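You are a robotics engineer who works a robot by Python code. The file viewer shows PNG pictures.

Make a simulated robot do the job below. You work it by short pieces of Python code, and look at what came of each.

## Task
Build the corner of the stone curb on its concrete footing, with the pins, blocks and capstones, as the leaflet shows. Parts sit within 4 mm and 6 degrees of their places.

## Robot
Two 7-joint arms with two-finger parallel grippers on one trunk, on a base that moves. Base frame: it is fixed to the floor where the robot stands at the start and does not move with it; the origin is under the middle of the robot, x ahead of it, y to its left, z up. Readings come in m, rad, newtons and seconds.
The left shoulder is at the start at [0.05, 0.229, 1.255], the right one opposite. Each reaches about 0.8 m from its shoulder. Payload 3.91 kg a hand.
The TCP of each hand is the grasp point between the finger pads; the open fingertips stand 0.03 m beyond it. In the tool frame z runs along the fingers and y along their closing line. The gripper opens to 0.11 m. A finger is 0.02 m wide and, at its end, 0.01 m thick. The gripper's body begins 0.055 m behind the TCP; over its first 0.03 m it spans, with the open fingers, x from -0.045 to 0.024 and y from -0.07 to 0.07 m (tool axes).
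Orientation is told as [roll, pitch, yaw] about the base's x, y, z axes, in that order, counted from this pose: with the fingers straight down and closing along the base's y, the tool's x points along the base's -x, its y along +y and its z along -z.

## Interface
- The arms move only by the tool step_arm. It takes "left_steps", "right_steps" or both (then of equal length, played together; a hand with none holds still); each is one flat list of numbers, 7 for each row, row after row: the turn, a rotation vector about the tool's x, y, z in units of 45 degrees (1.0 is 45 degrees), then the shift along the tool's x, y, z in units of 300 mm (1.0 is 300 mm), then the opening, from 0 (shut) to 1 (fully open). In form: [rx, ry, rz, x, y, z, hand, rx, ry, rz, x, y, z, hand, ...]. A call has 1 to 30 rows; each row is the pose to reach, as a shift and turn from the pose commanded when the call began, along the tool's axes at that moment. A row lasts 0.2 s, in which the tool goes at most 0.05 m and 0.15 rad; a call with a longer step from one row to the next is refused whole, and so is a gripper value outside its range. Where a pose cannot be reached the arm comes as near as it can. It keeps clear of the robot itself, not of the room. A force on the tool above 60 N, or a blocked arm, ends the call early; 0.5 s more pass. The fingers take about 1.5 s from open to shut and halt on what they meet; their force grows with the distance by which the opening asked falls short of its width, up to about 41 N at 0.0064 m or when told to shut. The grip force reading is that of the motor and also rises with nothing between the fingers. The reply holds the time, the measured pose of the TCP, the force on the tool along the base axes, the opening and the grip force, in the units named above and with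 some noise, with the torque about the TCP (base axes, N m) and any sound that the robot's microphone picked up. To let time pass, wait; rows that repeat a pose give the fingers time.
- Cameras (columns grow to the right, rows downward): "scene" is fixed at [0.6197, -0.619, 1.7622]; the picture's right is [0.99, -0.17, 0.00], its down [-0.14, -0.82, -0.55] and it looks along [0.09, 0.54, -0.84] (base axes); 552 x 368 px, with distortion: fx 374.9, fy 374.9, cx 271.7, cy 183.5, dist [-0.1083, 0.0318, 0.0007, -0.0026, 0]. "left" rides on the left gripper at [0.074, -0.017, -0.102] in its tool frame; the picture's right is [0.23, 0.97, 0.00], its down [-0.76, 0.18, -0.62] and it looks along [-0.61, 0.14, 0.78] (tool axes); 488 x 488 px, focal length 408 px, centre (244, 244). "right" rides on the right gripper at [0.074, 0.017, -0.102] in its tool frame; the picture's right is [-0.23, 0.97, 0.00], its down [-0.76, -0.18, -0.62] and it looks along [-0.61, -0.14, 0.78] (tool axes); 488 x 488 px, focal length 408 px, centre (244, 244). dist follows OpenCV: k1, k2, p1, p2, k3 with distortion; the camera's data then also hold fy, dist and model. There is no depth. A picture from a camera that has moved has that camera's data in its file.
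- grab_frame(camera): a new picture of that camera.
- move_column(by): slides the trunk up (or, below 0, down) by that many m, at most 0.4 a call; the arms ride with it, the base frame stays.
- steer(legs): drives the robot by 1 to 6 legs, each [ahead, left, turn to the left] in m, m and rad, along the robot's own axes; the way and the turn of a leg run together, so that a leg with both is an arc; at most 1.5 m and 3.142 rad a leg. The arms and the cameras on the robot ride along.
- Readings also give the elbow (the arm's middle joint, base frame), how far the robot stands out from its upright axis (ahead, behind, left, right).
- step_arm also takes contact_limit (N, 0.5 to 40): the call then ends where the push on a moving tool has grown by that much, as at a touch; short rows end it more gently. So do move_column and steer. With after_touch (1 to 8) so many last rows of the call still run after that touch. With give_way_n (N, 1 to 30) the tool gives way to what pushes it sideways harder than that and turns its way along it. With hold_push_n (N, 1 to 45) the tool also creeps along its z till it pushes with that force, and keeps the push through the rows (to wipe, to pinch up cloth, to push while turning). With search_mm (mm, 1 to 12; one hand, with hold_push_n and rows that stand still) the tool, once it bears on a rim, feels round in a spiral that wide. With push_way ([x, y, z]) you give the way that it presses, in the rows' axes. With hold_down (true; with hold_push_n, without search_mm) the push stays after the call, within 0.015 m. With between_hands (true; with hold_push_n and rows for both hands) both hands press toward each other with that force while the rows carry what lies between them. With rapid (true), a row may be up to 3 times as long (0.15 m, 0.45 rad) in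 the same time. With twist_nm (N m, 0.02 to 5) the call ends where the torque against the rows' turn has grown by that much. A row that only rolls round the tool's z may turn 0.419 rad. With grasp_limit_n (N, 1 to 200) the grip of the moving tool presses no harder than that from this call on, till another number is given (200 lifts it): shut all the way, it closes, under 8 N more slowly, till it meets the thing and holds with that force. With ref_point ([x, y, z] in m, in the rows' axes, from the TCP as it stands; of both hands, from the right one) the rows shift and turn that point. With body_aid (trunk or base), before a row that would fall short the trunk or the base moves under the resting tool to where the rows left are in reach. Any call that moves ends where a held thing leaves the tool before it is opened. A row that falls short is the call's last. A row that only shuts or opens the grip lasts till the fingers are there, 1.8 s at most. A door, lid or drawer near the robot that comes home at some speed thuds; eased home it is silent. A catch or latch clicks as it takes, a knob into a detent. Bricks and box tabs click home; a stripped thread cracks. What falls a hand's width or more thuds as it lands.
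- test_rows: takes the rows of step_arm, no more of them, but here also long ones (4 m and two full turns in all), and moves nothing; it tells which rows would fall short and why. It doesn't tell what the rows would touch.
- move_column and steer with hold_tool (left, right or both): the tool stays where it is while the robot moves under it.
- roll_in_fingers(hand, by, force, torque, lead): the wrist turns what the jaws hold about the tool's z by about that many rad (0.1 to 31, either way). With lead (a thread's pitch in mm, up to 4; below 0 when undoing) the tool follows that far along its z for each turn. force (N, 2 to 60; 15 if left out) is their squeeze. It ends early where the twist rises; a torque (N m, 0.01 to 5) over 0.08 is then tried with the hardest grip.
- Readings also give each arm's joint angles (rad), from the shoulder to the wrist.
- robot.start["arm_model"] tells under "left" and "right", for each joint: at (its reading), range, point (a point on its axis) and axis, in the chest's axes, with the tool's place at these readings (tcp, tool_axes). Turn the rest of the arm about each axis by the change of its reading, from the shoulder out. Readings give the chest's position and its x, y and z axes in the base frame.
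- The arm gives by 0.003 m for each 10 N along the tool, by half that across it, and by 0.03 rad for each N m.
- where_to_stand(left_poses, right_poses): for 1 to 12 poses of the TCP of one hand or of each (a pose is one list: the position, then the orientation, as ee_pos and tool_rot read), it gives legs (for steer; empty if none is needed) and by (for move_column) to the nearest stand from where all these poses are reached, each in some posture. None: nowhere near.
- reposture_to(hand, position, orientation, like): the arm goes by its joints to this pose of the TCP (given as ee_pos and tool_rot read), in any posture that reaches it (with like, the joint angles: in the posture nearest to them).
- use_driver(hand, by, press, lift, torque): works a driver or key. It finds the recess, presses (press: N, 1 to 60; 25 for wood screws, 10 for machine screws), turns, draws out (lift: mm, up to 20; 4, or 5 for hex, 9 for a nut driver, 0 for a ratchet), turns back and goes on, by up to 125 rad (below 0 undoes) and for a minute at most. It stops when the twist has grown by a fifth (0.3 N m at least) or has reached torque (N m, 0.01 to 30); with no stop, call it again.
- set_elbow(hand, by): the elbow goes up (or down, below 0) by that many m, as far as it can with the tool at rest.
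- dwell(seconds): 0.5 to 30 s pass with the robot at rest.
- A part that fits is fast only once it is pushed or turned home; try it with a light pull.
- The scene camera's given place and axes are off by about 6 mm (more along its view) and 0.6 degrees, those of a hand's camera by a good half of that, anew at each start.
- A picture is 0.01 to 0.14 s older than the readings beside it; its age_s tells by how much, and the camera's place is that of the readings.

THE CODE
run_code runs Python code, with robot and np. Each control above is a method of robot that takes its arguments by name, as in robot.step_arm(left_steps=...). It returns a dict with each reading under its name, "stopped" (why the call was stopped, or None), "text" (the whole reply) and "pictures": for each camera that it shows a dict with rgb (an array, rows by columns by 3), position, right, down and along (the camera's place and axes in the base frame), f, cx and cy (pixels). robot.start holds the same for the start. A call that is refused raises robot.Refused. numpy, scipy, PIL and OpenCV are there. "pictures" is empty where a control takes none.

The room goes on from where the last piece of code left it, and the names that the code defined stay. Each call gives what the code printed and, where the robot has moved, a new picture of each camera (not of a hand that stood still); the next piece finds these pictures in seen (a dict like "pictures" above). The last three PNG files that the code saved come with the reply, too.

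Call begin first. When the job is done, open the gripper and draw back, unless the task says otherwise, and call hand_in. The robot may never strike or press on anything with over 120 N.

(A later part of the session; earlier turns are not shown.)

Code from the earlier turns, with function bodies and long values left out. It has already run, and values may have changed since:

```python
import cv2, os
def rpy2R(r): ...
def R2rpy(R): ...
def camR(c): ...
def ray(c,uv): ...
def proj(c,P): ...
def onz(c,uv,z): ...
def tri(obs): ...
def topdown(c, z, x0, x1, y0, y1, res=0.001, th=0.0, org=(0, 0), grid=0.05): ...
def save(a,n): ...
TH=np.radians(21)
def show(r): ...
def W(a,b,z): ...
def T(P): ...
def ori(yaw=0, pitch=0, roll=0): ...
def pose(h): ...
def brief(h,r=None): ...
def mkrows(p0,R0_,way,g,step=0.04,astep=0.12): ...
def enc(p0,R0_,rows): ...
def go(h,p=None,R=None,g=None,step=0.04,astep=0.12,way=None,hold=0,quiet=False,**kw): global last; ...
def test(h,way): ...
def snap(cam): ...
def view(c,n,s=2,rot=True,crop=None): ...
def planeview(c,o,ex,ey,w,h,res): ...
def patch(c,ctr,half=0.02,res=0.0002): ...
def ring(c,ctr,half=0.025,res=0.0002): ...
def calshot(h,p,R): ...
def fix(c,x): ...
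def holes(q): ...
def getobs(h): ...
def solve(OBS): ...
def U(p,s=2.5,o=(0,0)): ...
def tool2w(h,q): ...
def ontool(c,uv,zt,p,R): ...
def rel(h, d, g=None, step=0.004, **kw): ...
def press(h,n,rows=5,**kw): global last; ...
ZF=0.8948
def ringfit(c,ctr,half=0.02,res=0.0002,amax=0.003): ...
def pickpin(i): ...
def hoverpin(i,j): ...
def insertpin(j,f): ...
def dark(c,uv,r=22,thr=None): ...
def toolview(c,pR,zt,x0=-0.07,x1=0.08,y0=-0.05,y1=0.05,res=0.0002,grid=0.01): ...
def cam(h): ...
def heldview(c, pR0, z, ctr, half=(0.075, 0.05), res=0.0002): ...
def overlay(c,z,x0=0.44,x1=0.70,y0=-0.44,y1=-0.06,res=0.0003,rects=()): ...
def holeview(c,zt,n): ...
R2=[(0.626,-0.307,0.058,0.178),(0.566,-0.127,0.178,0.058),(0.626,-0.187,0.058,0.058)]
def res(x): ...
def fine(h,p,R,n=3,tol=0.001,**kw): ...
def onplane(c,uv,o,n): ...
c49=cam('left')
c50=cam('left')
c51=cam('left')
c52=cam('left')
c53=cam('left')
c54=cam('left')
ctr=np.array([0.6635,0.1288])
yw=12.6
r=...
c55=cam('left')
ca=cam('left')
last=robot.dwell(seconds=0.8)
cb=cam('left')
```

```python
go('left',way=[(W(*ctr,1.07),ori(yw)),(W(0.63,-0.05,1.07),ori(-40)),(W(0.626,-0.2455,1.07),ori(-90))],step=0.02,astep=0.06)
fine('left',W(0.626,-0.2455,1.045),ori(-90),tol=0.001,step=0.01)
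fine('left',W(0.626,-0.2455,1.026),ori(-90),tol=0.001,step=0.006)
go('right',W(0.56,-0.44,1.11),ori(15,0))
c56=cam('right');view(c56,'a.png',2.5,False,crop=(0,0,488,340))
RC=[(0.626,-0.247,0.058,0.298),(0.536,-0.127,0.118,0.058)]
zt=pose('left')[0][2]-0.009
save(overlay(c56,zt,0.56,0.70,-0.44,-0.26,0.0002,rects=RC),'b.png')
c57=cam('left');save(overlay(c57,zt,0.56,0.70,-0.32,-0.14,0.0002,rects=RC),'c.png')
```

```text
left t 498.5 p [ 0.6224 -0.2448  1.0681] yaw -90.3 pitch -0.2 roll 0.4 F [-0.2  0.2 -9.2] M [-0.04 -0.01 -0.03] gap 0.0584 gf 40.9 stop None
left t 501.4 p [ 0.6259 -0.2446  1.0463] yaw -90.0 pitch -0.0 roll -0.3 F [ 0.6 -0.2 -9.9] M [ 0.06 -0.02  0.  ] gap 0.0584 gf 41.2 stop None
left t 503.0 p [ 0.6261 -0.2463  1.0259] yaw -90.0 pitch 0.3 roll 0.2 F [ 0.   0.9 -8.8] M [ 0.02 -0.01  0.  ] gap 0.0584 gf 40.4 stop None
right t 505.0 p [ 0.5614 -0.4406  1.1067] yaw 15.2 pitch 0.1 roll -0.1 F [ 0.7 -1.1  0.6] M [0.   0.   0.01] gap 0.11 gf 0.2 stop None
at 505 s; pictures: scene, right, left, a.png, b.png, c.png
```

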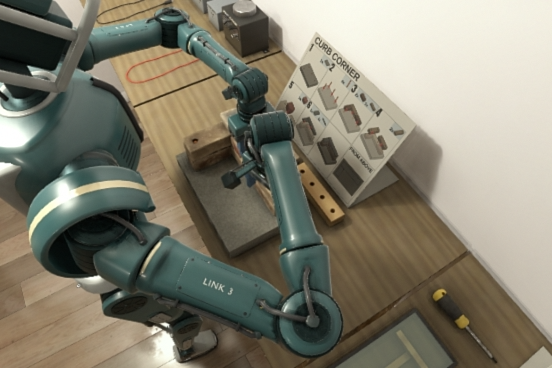

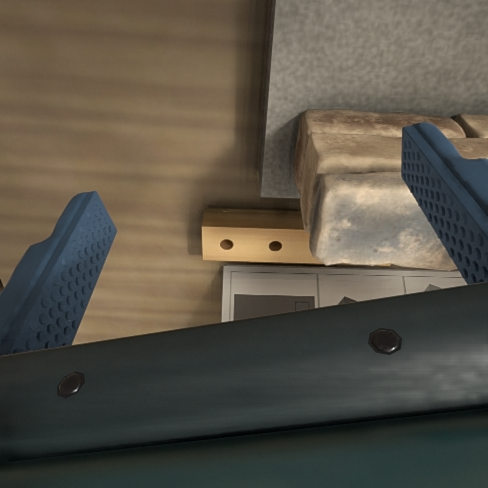

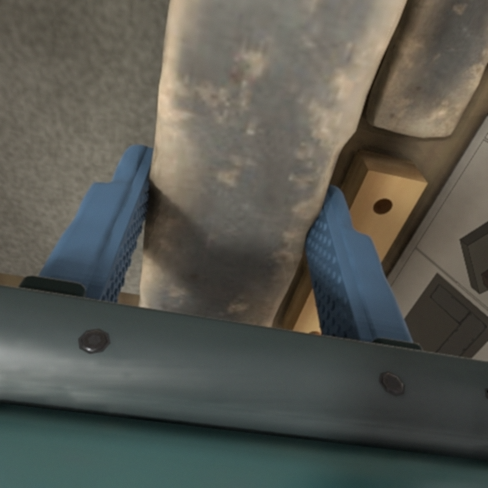

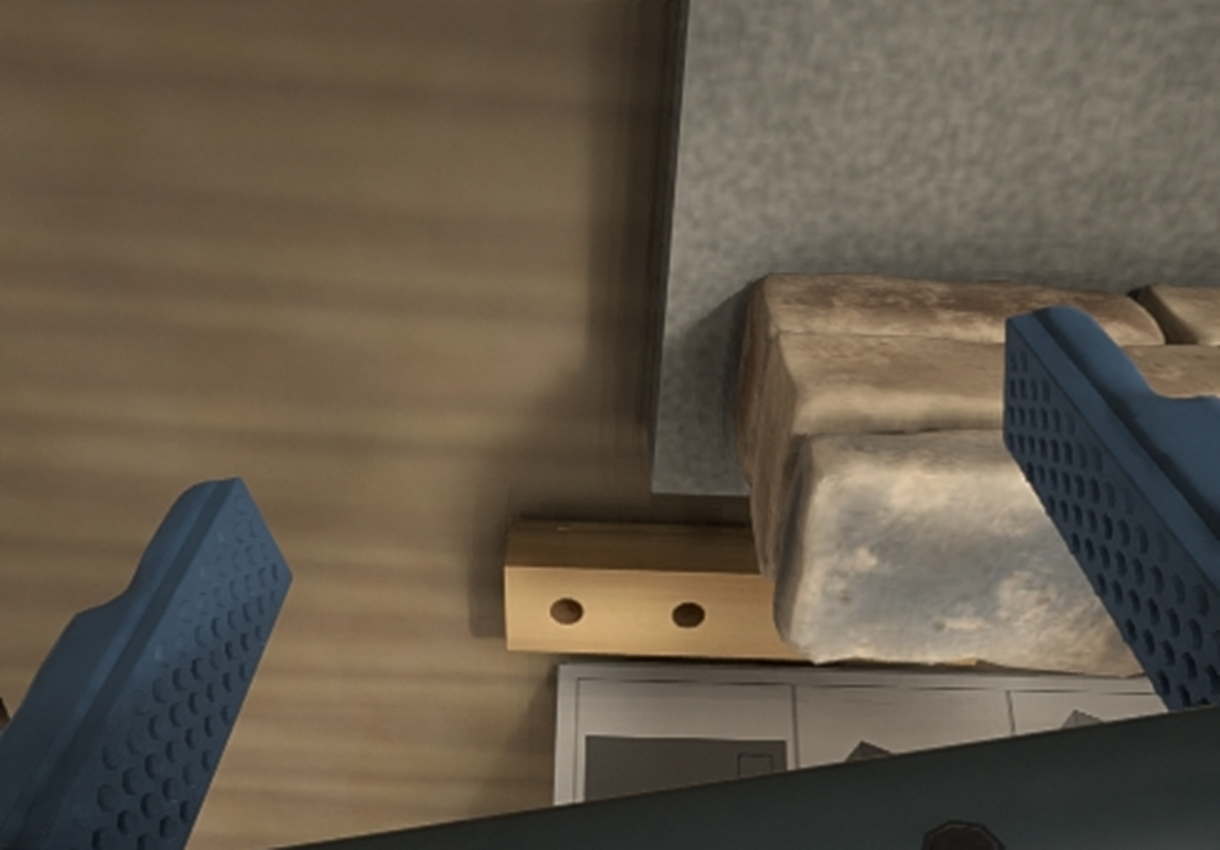

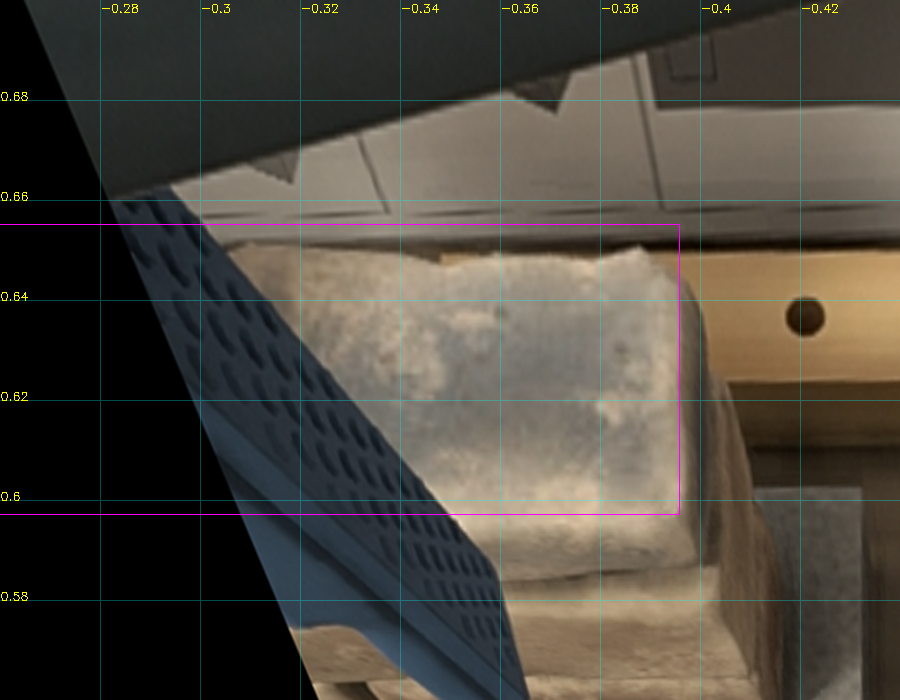

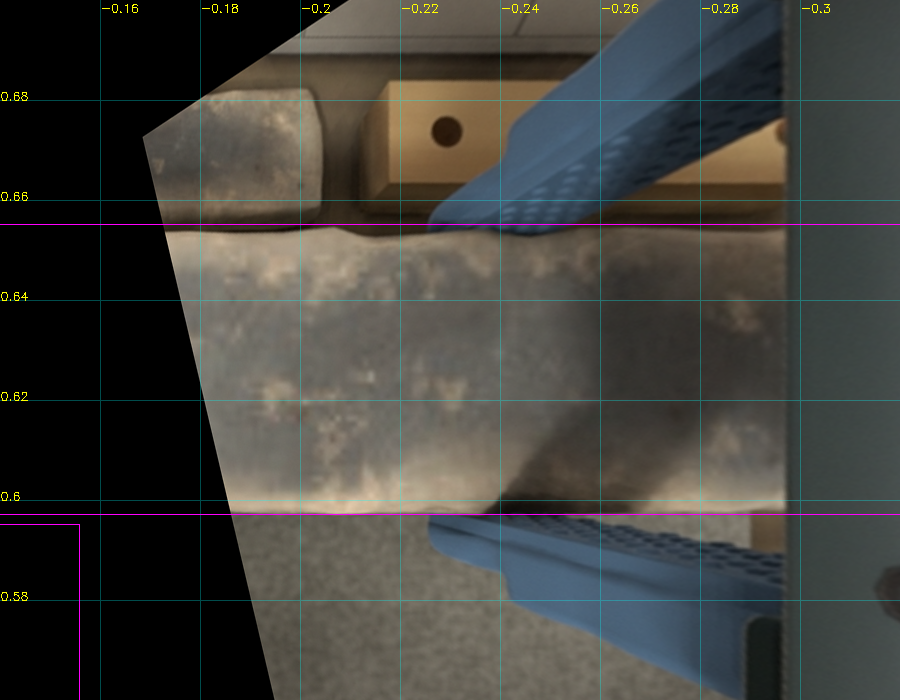

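```python
rel('left',(0,0,-0.016),step=0.002,contact_limit=7)
assert last['stopped']
rel('left',(0,0,-0.0015))
last=robot.dwell(seconds=0.6);brief('left')
go('left',g=0.72,hold=1)
rel('left',(0,0,0.09),step=0.02)
go('right',W(0.55,-0.60,1.15),ori(0,0))
go('left',W(0.61,-0.10,1.16),ori(-90,0),g=1.0)
c58=cam('left')
go('left',W(0.61,-0.29,1.16),ori(-90,0))
c59=cam('left')
save(overlay(c58,1.008,0.52,0.70,-0.44,-0.06,0.0003,rects=RC),'a.png');save(overlay(c59,1.008,0.52,0.70,-0.44,-0.06,0.0003,rects=RC),'b.png')
```

```text
left t 507.0 p [ 0.6254 -0.2453  1.0192] yaw -90.0 pitch -0.0 roll 0.2 F [ 1.   0.1 -8.7] M [ 0.02 -0.01  0.  ] gap 0.0584 gf 41.4 stop stopped in row 7 (left hand): the force on the tool changed by as much as was asked; the commanded pose now lies on the row's line, as far along as the tool got
left t 507.8 p [ 0.6251 -0.245   1.0193] yaw -90.0 pitch -0.0 roll 0.2 F [ 0.2 -0.2 -8.6] M [ 0.    0.04 -0.01] gap 0.0584 gf 40.5 stop None
left t 508.4 p [ 0.6265 -0.2454  1.019 ] yaw -90.0 pitch -0.1 roll 0.3 F [-0.1 -0.4 -9.6] M [-0.01 -0.02  0.04] gap 0.0584 gf 41.0 stop None
left t 509.4 p [ 0.6263 -0.2452  1.0194] yaw -90.0 pitch -0.1 roll 0.2 F [-0.1  0.1 -0.2] M [-0.    0.02  0.  ] gap 0.079 gf 0.0 stop None
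left t 511.0 p [ 0.6246 -0.2465  1.1108] yaw -90.0 pitch -0.1 roll 0.2 F [1.  0.6 0.4] M [ 0.02 -0.02  0.02] gap 0.079 gf 0.0 stop None
right t 512.9 p [ 0.5485 -0.6025  1.1563] yaw 0.0 pitch -0.2 roll 0.1 F [-0.3 -0.3 -0.2] M [ 0.03 -0.    0.  ] gap 0.11 gf 0.0 stop None
left t 514.3 p [ 0.6112 -0.0976  1.1572] yaw -90.0 pitch -0.0 roll 0.2 F [0.9 0.1 0.5] M [0.01 0.02 0.01] gap 0.1098 gf 0.1 stop None
left t 515.8 p [ 0.6066 -0.2943  1.1629] yaw -89.8 pitch -0.3 roll 0.2 F [-0.1 -0.4  0.5] M [-0.01  0.07  0.  ] gap 0.1098 gf 0.0 stop None
at 516 s; pictures: scene, right, left, a.png, b.png
```

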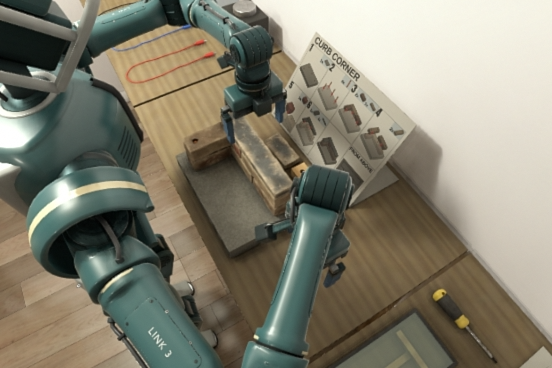

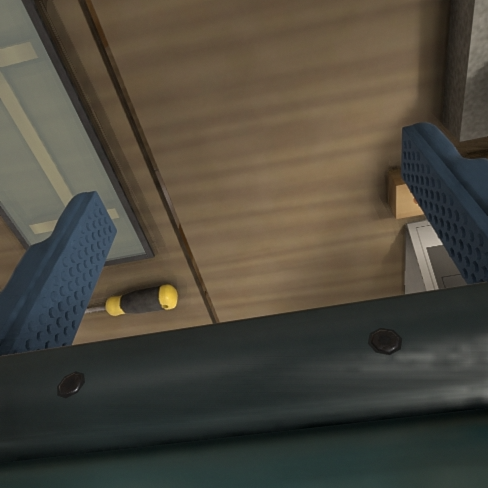

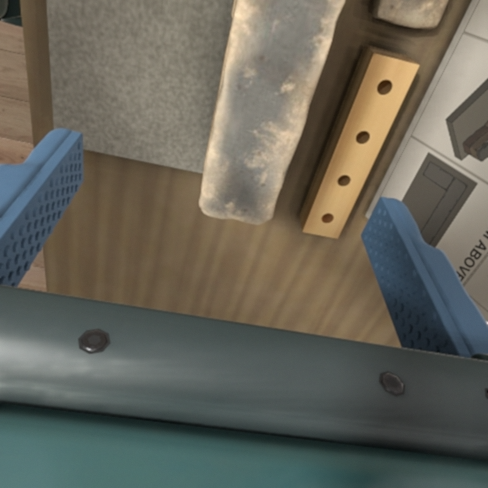

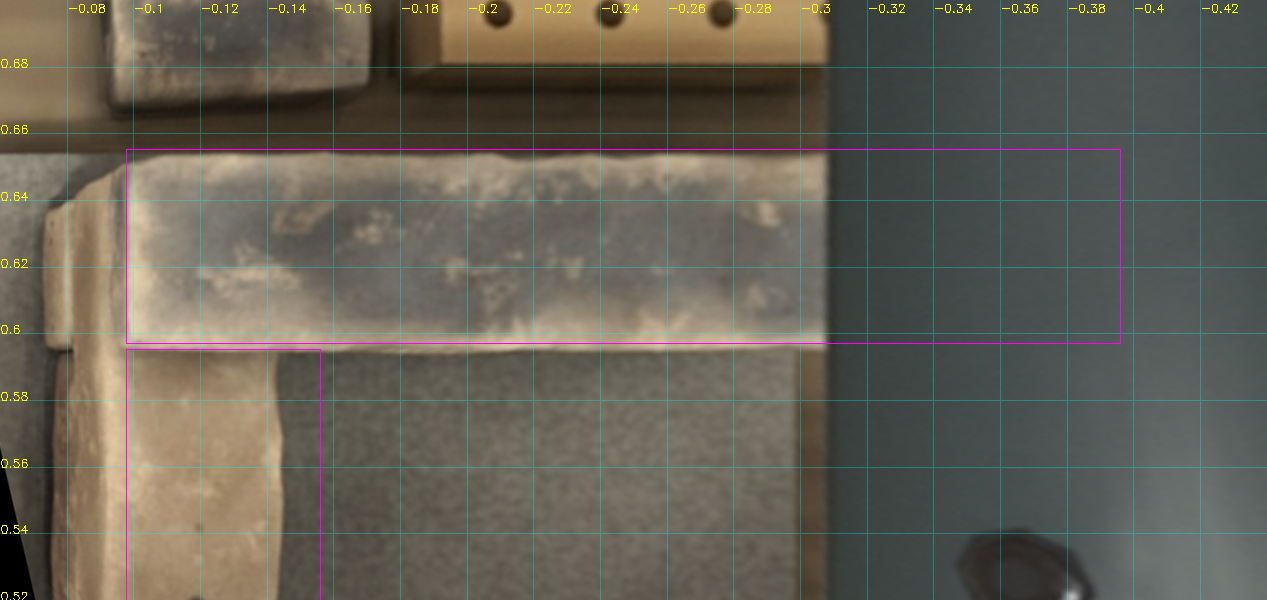

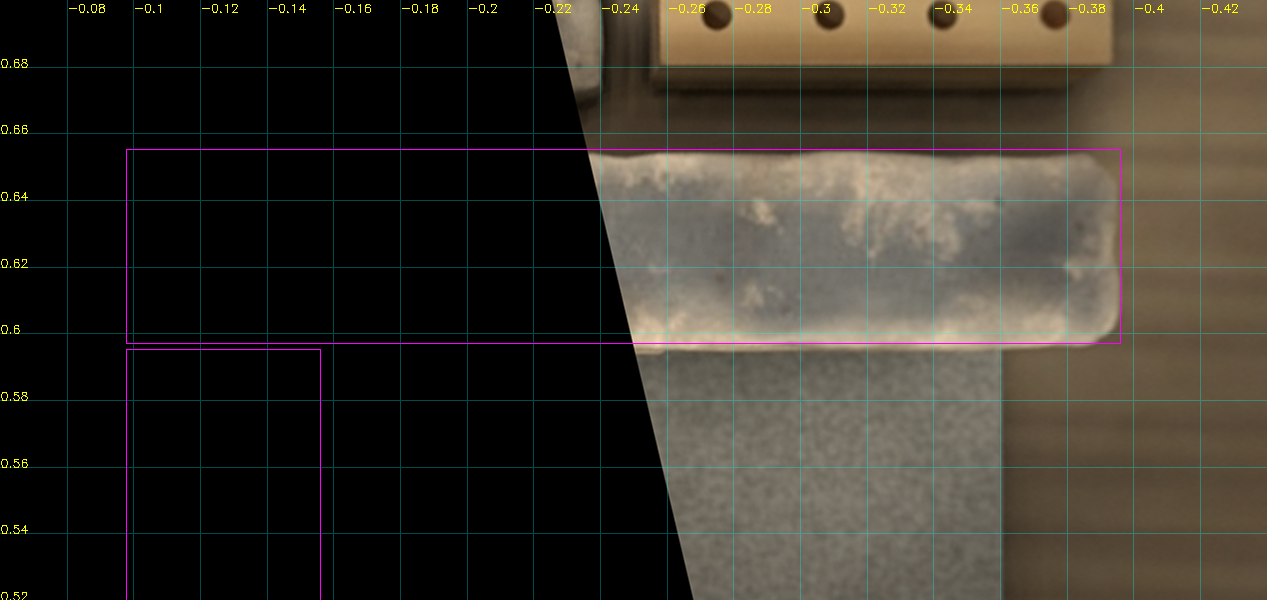

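```python
ctr=np.array([0.740,-0.1925]);yw=-87
r=test('left',[(W(*ctr,1.10),ori(yw)),(W(*ctr,0.883),ori(yw)),(W(*ctr,1.09),ori(yw)),(W(0.536,-0.127,1.09),ori(0)),(W(0.536,-0.127,1.01),ori(0))])
assert 'every row' in r['text']
go('left',W(*ctr,1.10),ori(yw),g=0.71)
go('left',W(ctr[0],ctr[1]+0.01,0.99),ori(yw),step=0.02)
fine('left',W(ctr[0],ctr[1]+0.01,0.96),ori(yw),tol=0.001,step=0.015)
c60=cam('left');print(T(last['left_elbow']))
save(topdown(c60,0.8745,0.67,0.81,-0.29,-0.11,0.0002,TH,grid=0.01),'a.png')
```

```text
every row is in reach
left t 517.3 p [ 0.741  -0.1922  1.0957] yaw -87.2 pitch 0.6 roll -0.2 F [-0.1 -1.  -1. ] M [-0.03  0.02 -0.04] gap 0.0779 gf 0.0 stop None
left t 518.9 p [ 0.7397 -0.181   0.9929] yaw -86.7 pitch -0.0 roll 0.1 F [0.2 0.2 0. ] M [ 0.01 -0.    0.01] gap 0.0779 gf 0.0 stop None
left t 520.8 p [ 0.7398 -0.1829  0.9594] yaw -87.2 pitch 0.2 roll 0.2 F [-0.   0.8  0.2] M [-0.02 -0.02  0.  ] gap 0.0779 gf 0.0 stop None
[0.5553 0.0497 1.2048]
at 521 s; pictures: scene, left, a.png
```

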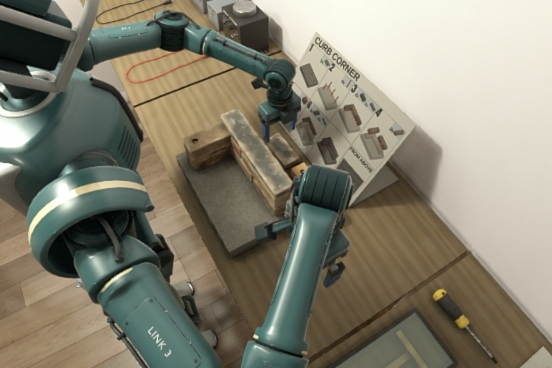

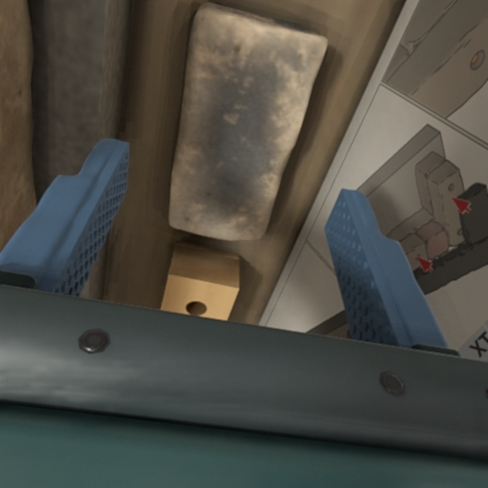

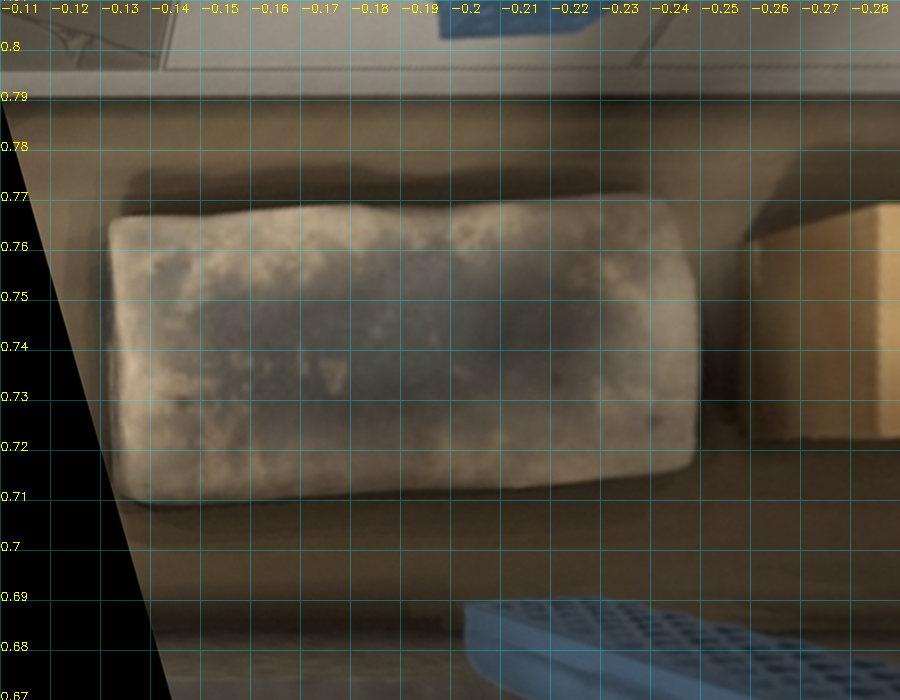

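```python
ctr=np.array([0.7395,-0.191]);yw=-87.3
fine('left',W(*ctr,0.935),ori(yw),tol=0.001,step=0.012)
go('left',W(*ctr,0.884),ori(yw),step=0.008,contact_limit=3);assert not last['stopped']
ca=cam('left')
go('left',g=0.0,hold=2);assert 0.055<last['left_finger_gap']<0.062
rel('left',(0,0,0.03),step=0.008,contact_limit=12)
cb=cam('left')
save(np.hstack([toolview(c,c['pR'],ca['pR'][0][2]-0.8745,-0.06,0.08) for c in(ca,cb)]),'a.png');print(T(ca['pR'][0]))
go('left',W(*ctr,1.08),ori(yw),step=0.02)
```

```text
left t 523.0 p [ 0.7404 -0.1896  0.9356] yaw -87.1 pitch 0.1 roll 0.2 F [-0.   0.2 -0.3] M [ 0.01  0.01 -0.01] gap 0.0779 gf 0.0 stop None
left t 525.5 p [ 0.7382 -0.1916  0.8836] yaw -87.6 pitch 0.1 roll 0.1 F [ 0.3  0.1 -0.2] M [-0.01  0.04  0.02] gap 0.0779 gf 0.0 stop None
left t 526.6 p [ 0.7381 -0.1911  0.8834] yaw -87.5 pitch -0.1 roll -0.2 F [ 0.3  0.7 -1.4] M [-0.04  0.07  0.  ] gap 0.0582 gf 40.3 stop None
left t 528.2 p [ 0.7382 -0.1939  0.9148] yaw -87.5 pitch -0.1 roll -0.2 F [ 0.4 -0.8 -4.5] M [ 0.01 -0.    0.03] gap 0.0582 gf 41.0 stop None
[ 0.7373 -0.1935  0.8817]
left t 530.4 p [ 0.739  -0.1872  1.0793] yaw -87.5 pitch -0.2 roll -0.2 F [-0.3 -0.7 -3.5] M [ 0.01 -0.03  0.  ] gap 0.0582 gf 40.8 stop None
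at 530 s; pictures: scene, left, a.png
```

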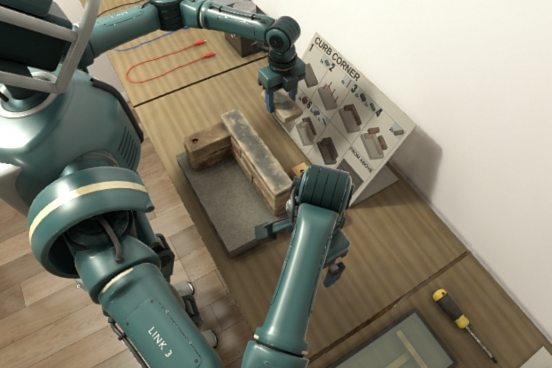

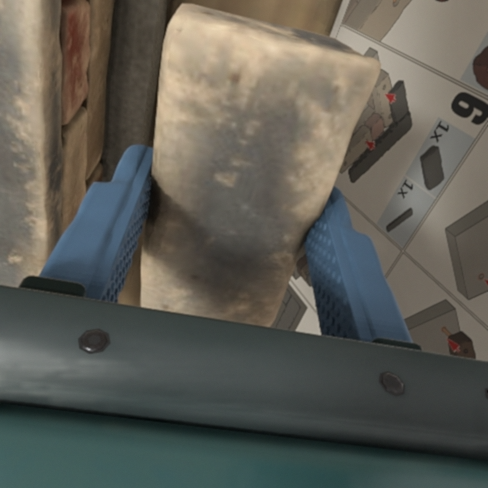

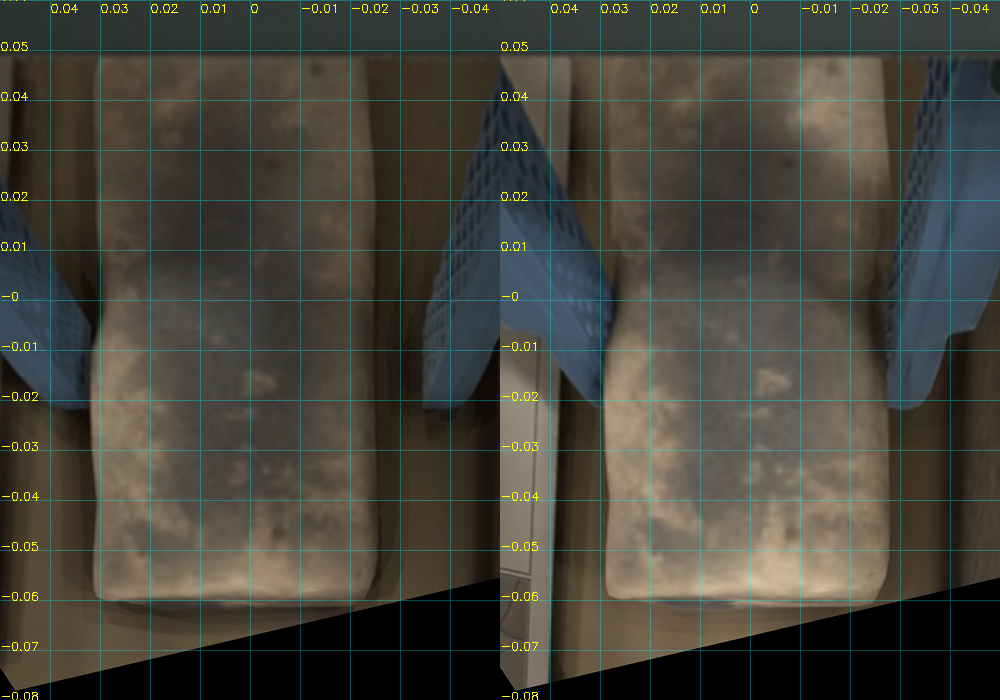

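```python
go('left',way=[(W(0.64,-0.13,1.085),ori(-45)),(W(0.54,-0.062,1.08),ori(0))],step=0.025,astep=0.08)
fine('left',W(0.53,-0.062,1.06),ori(0),tol=0.0015,n=2)
c61=cam('left');save(overlay(c61,0.9845,0.46,0.66,-0.20,-0.06,0.0002,rects=RC),'a.png')
```

```text
left t 534.8 p [ 0.5394 -0.0645  1.0783] yaw 0.4 pitch 0.5 roll 0.0 F [ 0.   0.6 -3.4] M [-0.01  0.   -0.01] gap 0.0582 gf 40.7 stop None
left t 536.2 p [ 0.532  -0.0615  1.0586] yaw -0.3 pitch -0.3 roll -0.1 F [-0.2 -0.3 -3.6] M [-0.01 -0.02  0.  ] gap 0.0582 gf 40.8 stop None
at 536 s; pictures: scene, left, a.png
```

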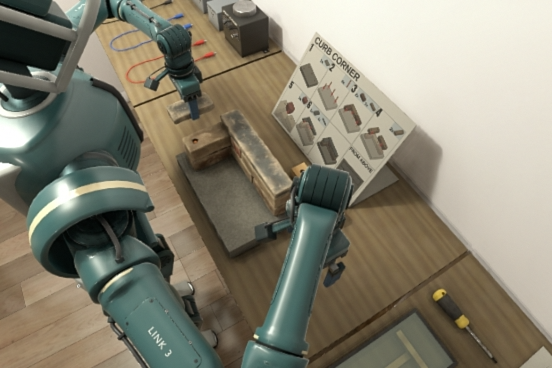

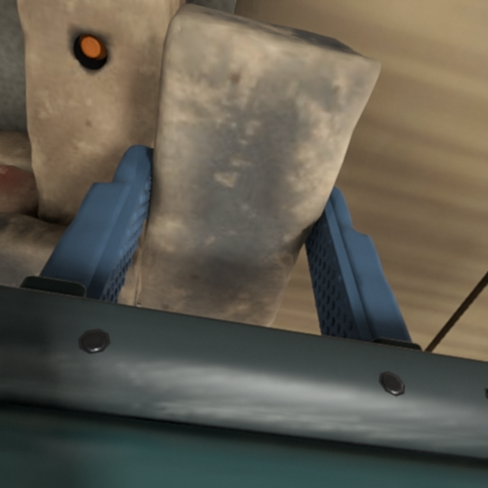

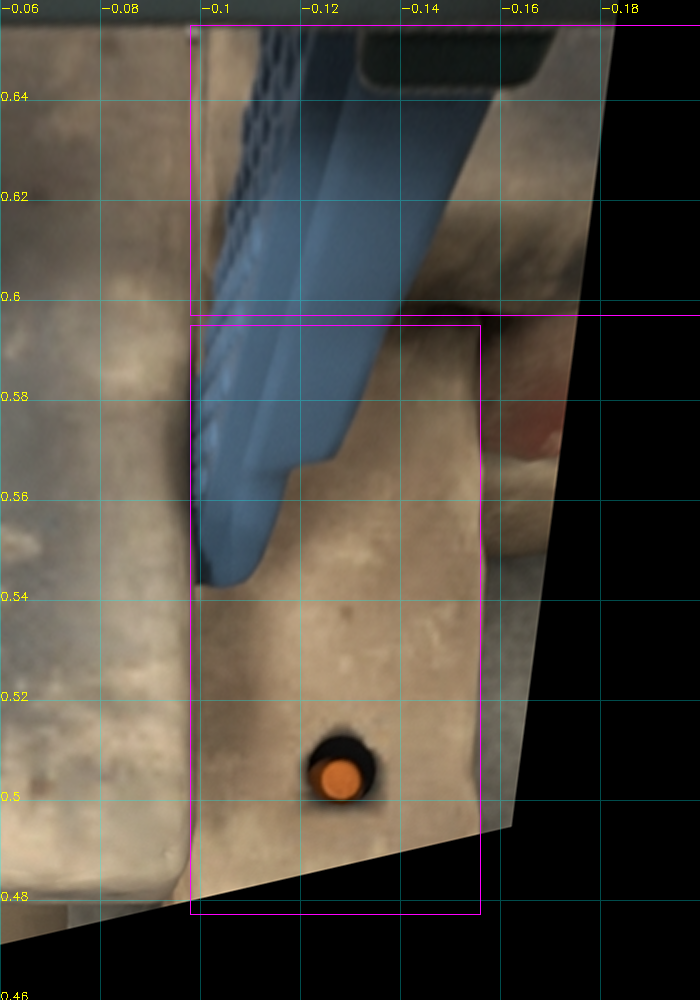

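```python
tg=(0.5352,-0.1282)
fine('left',W(*tg,1.06),ori(0.1),tol=0.001,step=0.02)
fine('left',W(*tg,1.049),ori(0.1),tol=0.001,step=0.005)
rel('left',(0,0,-0.04),step=0.003,contact_limit=3.5)
last=robot.dwell(seconds=0.6);brief('left')
c62=cam('left');save(overlay(c62,1.008,0.46,0.66,-0.20,-0.06,0.0002,rects=RC),'a.png')
```

```text
left t 538.5 p [ 0.5366 -0.1284  1.0616] yaw 0.4 pitch 0.2 roll 0.1 F [-0.3  0.6 -3. ] M [-0.02  0.05  0.03] gap 0.0582 gf 41.1 stop None
left t 539.6 p [ 0.535  -0.1284  1.0496] yaw -0.1 pitch 0.1 roll -0.3 F [ 0.3 -0.2 -3.6] M [-0.02  0.04  0.  ] gap 0.0582 gf 41.1 stop None
left t 541.1 p [ 0.5366 -0.1285  1.043 ] yaw -0.1 pitch 0.1 roll -0.3 F [ 0.4  0.3 -3.4] M [ 0.02 -0.02  0.  ] gap 0.0582 gf 40.1 stop stopped in row 5 (left hand): the force on the tool changed by as much as was asked; the commanded pose now lies on the row's line, as far along as the tool got
left t 541.7 p [ 0.5354 -0.1284  1.0428] yaw -0.1 pitch 0.1 roll -0.3 F [ 0.4  0.3 -3.4] M [-0.03  0.06 -0.02] gap 0.0582 gf 40.5 stop None
at 542 s; pictures: scene, left, a.png
```

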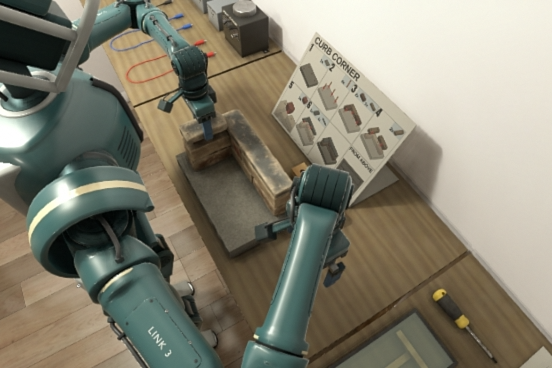

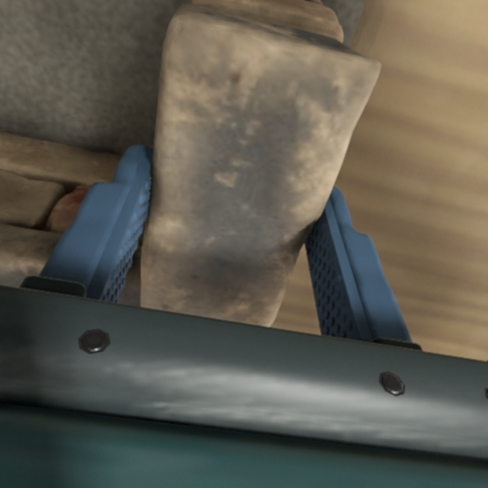

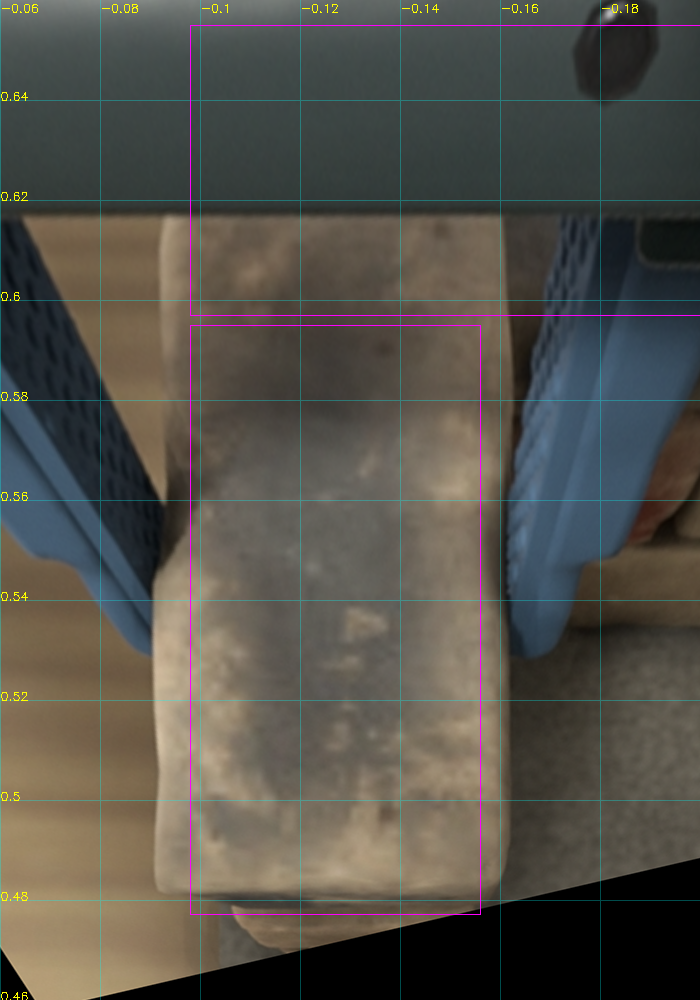

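```python
rel('left',(0,0,0.003),quiet=True)
rel('left',(-0.0022,0,0),hold=1)
rel('left',(0,0,-0.036),step=0.003,contact_limit=3.5)
last=robot.dwell(seconds=0.6);brief('left')
c62=cam('left');save(overlay(c62,1.008,0.46,0.66,-0.20,-0.06,0.0002,rects=RC),'a.png')
```

```text
left t 543.1 p [ 0.534  -0.1288  1.0482] yaw -0.1 pitch 0.1 roll -0.3 F [ 0.5  0.  -3.5] M [-0.01 -0.03  0.  ] gap 0.0582 gf 40.5 stop None
left t 546.1 p [ 0.5327 -0.1281  1.019 ] yaw -0.1 pitch 0.1 roll -0.3 F [ 0.1  0.3 -2.9] M [ 0.    0.04 -0.01] gap 0.0582 gf 40.2 stop stopped in row 13 (left hand): the force on the tool changed by as much as was asked; the commanded pose now lies on the row's line, as far along as the tool got
left t 546.7 p [ 0.5334 -0.1282  1.0205] yaw -0.1 pitch 0.1 roll -0.3 F [-0.5 -1.  -3.1] M [0.01 0.01 0.04] gap 0.0582 gf 40.9 stop None
at 547 s; pictures: scene, left, a.png
```

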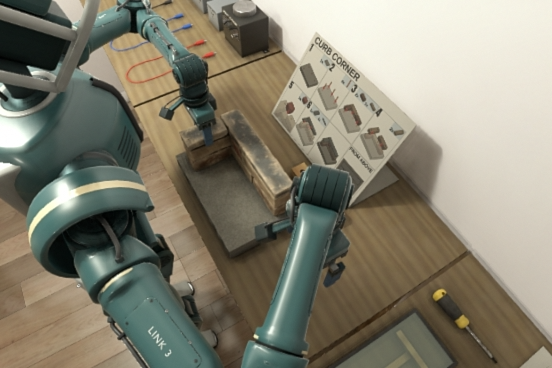

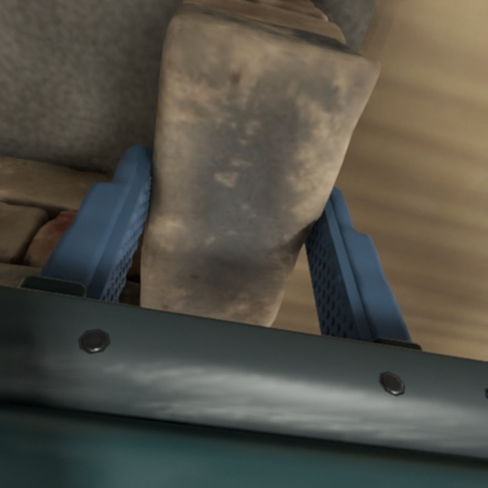

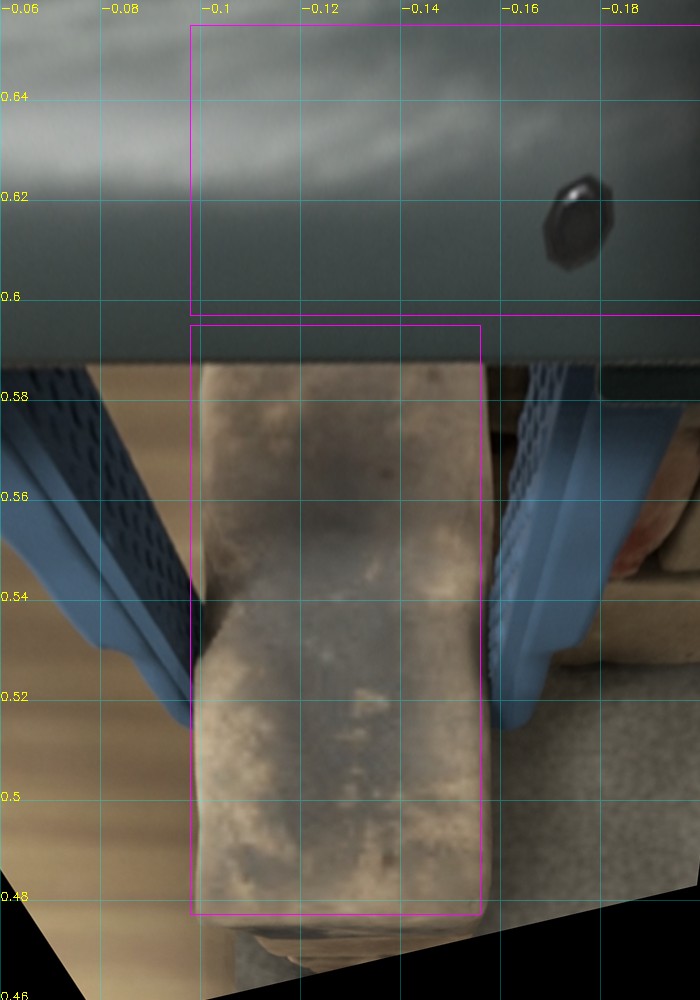

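```python
rel('left',(0.0025,0.001,0),step=0.001,hold=2,contact_limit=4)
rel('left',(0,0,-0.003),step=0.001,hold=1)
go('left',g=0.72,hold=1)
rel('left',(0,0,0.09),step=0.02)
go('left',W(0.51,-0.11,1.17),ori(0,0),g=1.0)
last=robot.dwell(seconds=0.6)
c63=cam('left');save(overlay(c63,1.008,0.45,0.68,-0.26,-0.06,0.00025,rects=RC),'a.png');view(c63,'b.png',2.5,False,crop=(0,0,488,340))
```

```text
left t 547.8 p [ 0.5358 -0.1263  1.0201] yaw -0.2 pitch 0.1 roll -0.3 F [-0.3 -0.5 -2.7] M [ 0.03 -0.   -0.04] gap 0.0582 gf 40.9 stop None
left t 548.9 p [ 0.5354 -0.1272  1.0182] yaw -0.1 pitch -0.1 roll -0.3 F [ 0.2 -1.1 -0.3] M [ 0.07  0.06 -0.03] gap 0.0582 gf 40.8 stop None
left t 549.9 p [ 0.5353 -0.1273  1.0178] yaw -0.1 pitch -0.1 roll -0.3 F [-0.3 -0.5  0. ] M [ 0.   -0.05 -0.03] gap 0.0793 gf 0.0 stop None
left t 551.4 p [ 0.5349 -0.1273  1.106 ] yaw -0.1 pitch -0.1 roll -0.3 F [ 0.4 -0.  -0.3] M [-0.01  0.01 -0.01] gap 0.0793 gf 0.0 stop None
left t 552.3 p [ 0.5079 -0.1096  1.17  ] yaw -0.1 pitch -0.1 roll 0.2 F [0.7 0.3 0.2] M [-0.01  0.   -0.02] gap 0.11 gf 0.1 stop None
at 553 s; pictures: scene, left, a.png, b.png
```

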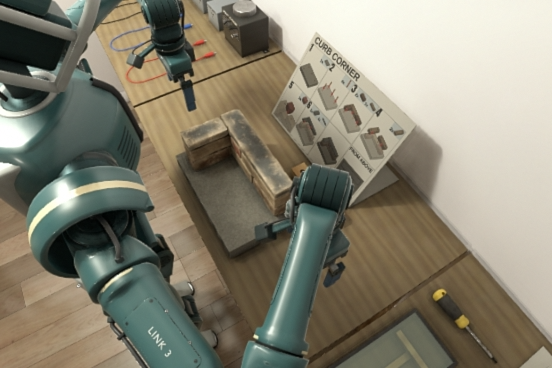

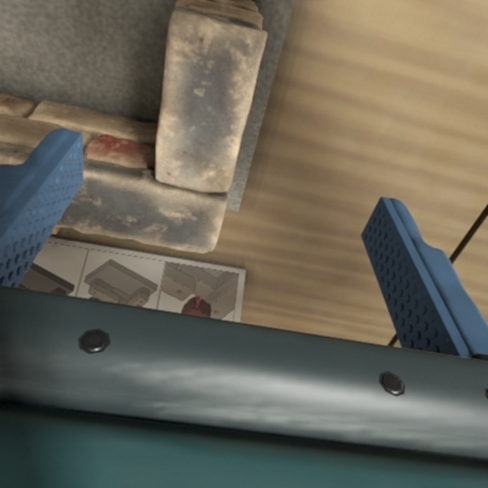

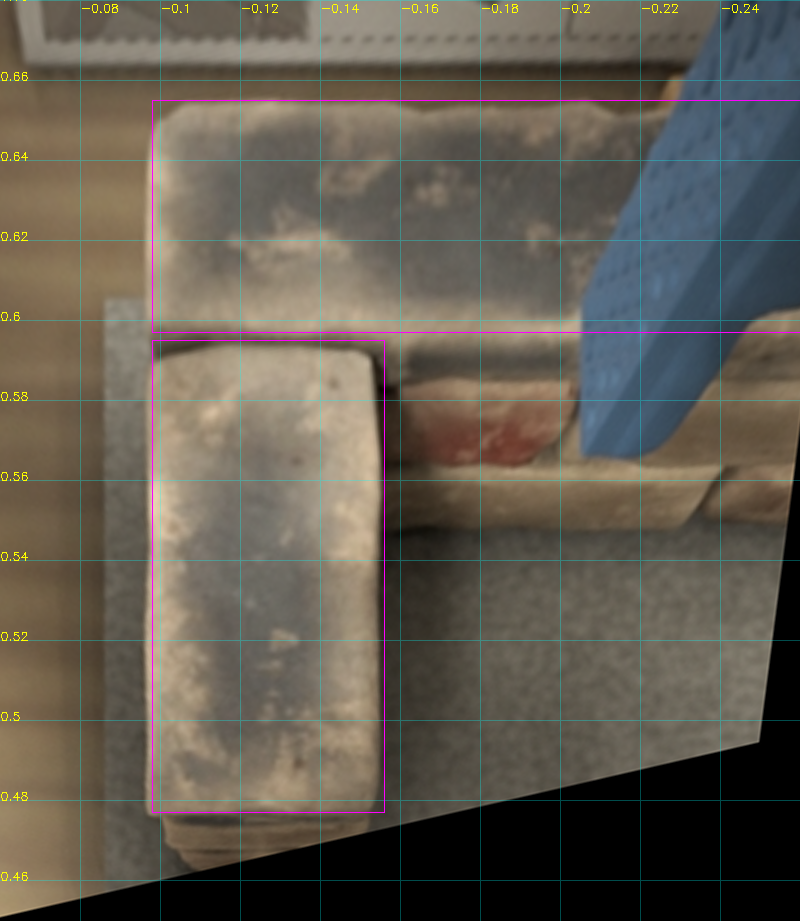

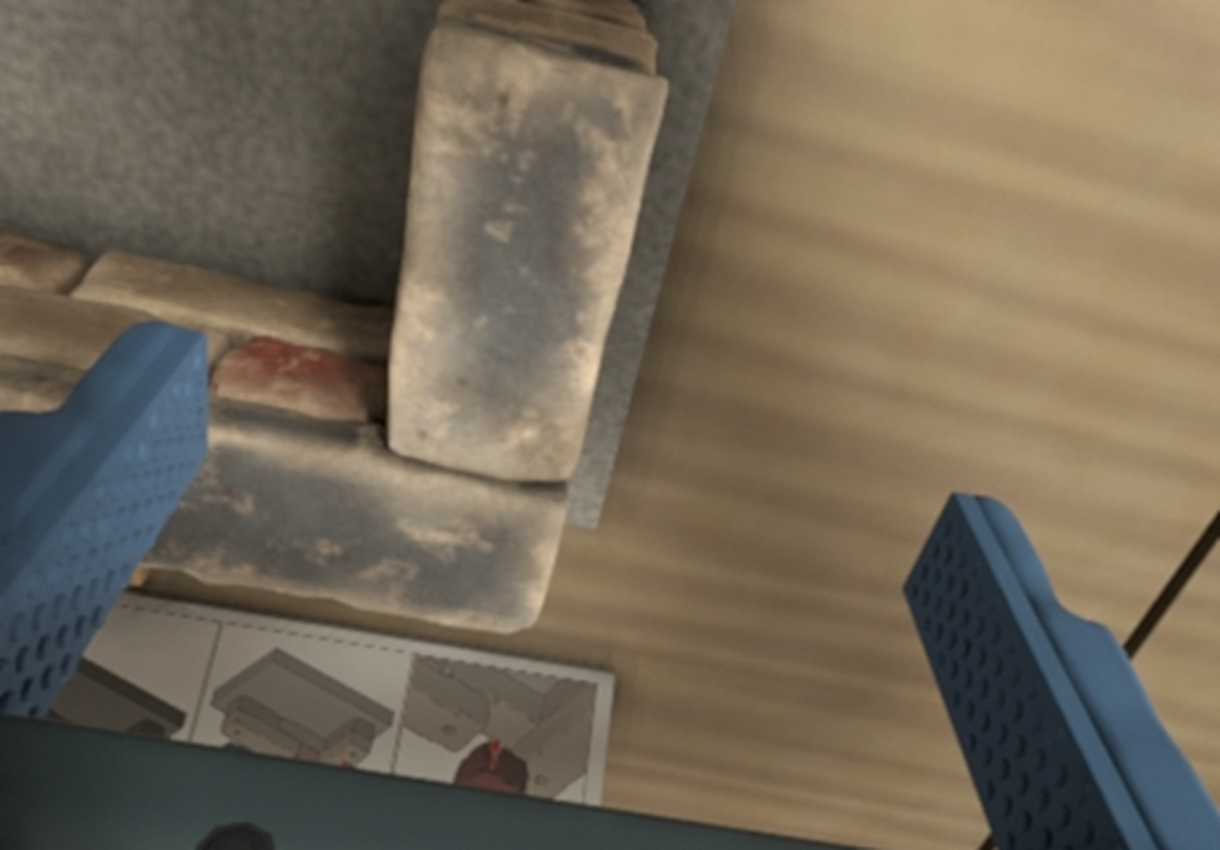

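```python
go('left',W(0.55,0.12,1.18),ori(0,0))
def wire(c,s=3):
    a=cv2.resize(c['rgb'][:340],None,fx=s,fy=s,interpolation=cv2.INTER_CUBIC)
    def rect(ca_,cb_,la,lb,z,col):
        P=[W(ca_+i*la/2,cb_+j*lb/2,z) for i,j in((1,1),(1,-1),(-1,-1),(-1,1))]
        uv=((proj(c,P)+0.5)*s).astype(np.int32);cv2.polylines(a,[uv],True,col,1,cv2.LINE_AA)
    rect(0.566,-0.247,0.23,0.35,ZF,(0,255,0))
    for r_ in RC: rect(*r_,1.0085,(255,0,255))
    for r_ in [(0.626,-0.187,0.058,0.178),(0.626,-0.337,0.058,0.118),(0.536,-0.127,0.118,0.058)]: rect(*r_,ZF,(0,255,255))
    return a[::-1,::-1].copy()
r=test('right',[(W(0.55,-0.35,1.2),ori(0,-10)),(W(0.56,-0.23,1.25),ori(0,-15))])
go('right',way=[(W(0.55,-0.35,1.2),ori(0,-10)),(W(0.56,-0.23,1.25),ori(0,-15))]);last=robot.dwell(seconds=0.6)
c64=cam('right');save(wire(c64),'a.png')
r=test('right',[(W(0.52,-0.42,1.14),ori(35,5))])
go('right',W(0.52,-0.42,1.14),ori(35,5));last=robot.dwell(seconds=0.6)
c65=cam('right');save(wire(c65),'b.png')
```

```text
left t 554.5 p [0.5524 0.1214 1.1796] yaw -0.1 pitch -0.2 roll -0.1 F [ 0.1 -0.8  0.1] M [-0.01 -0.04  0.  ] gap 0.11 gf 0.2 stop None
every row is in reach
right t 557.3 p [ 0.558  -0.2275  1.2549] yaw 0.0 pitch -15.1 roll -0.3 F [-0.4  0.4  0.3] M [ 0.   -0.02 -0.01] gap 0.11 gf 0.1 stop None
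every row is in reach
right t 559.6 p [ 0.5192 -0.4233  1.1365] yaw 34.9 pitch 5.3 roll 0.1 F [ 0.4 -0.3  0. ] M [-0.01  0.01  0.  ] gap 0.11 gf 0.0 stop None
at 560 s; pictures: scene, right, left, a.png, b.png
```

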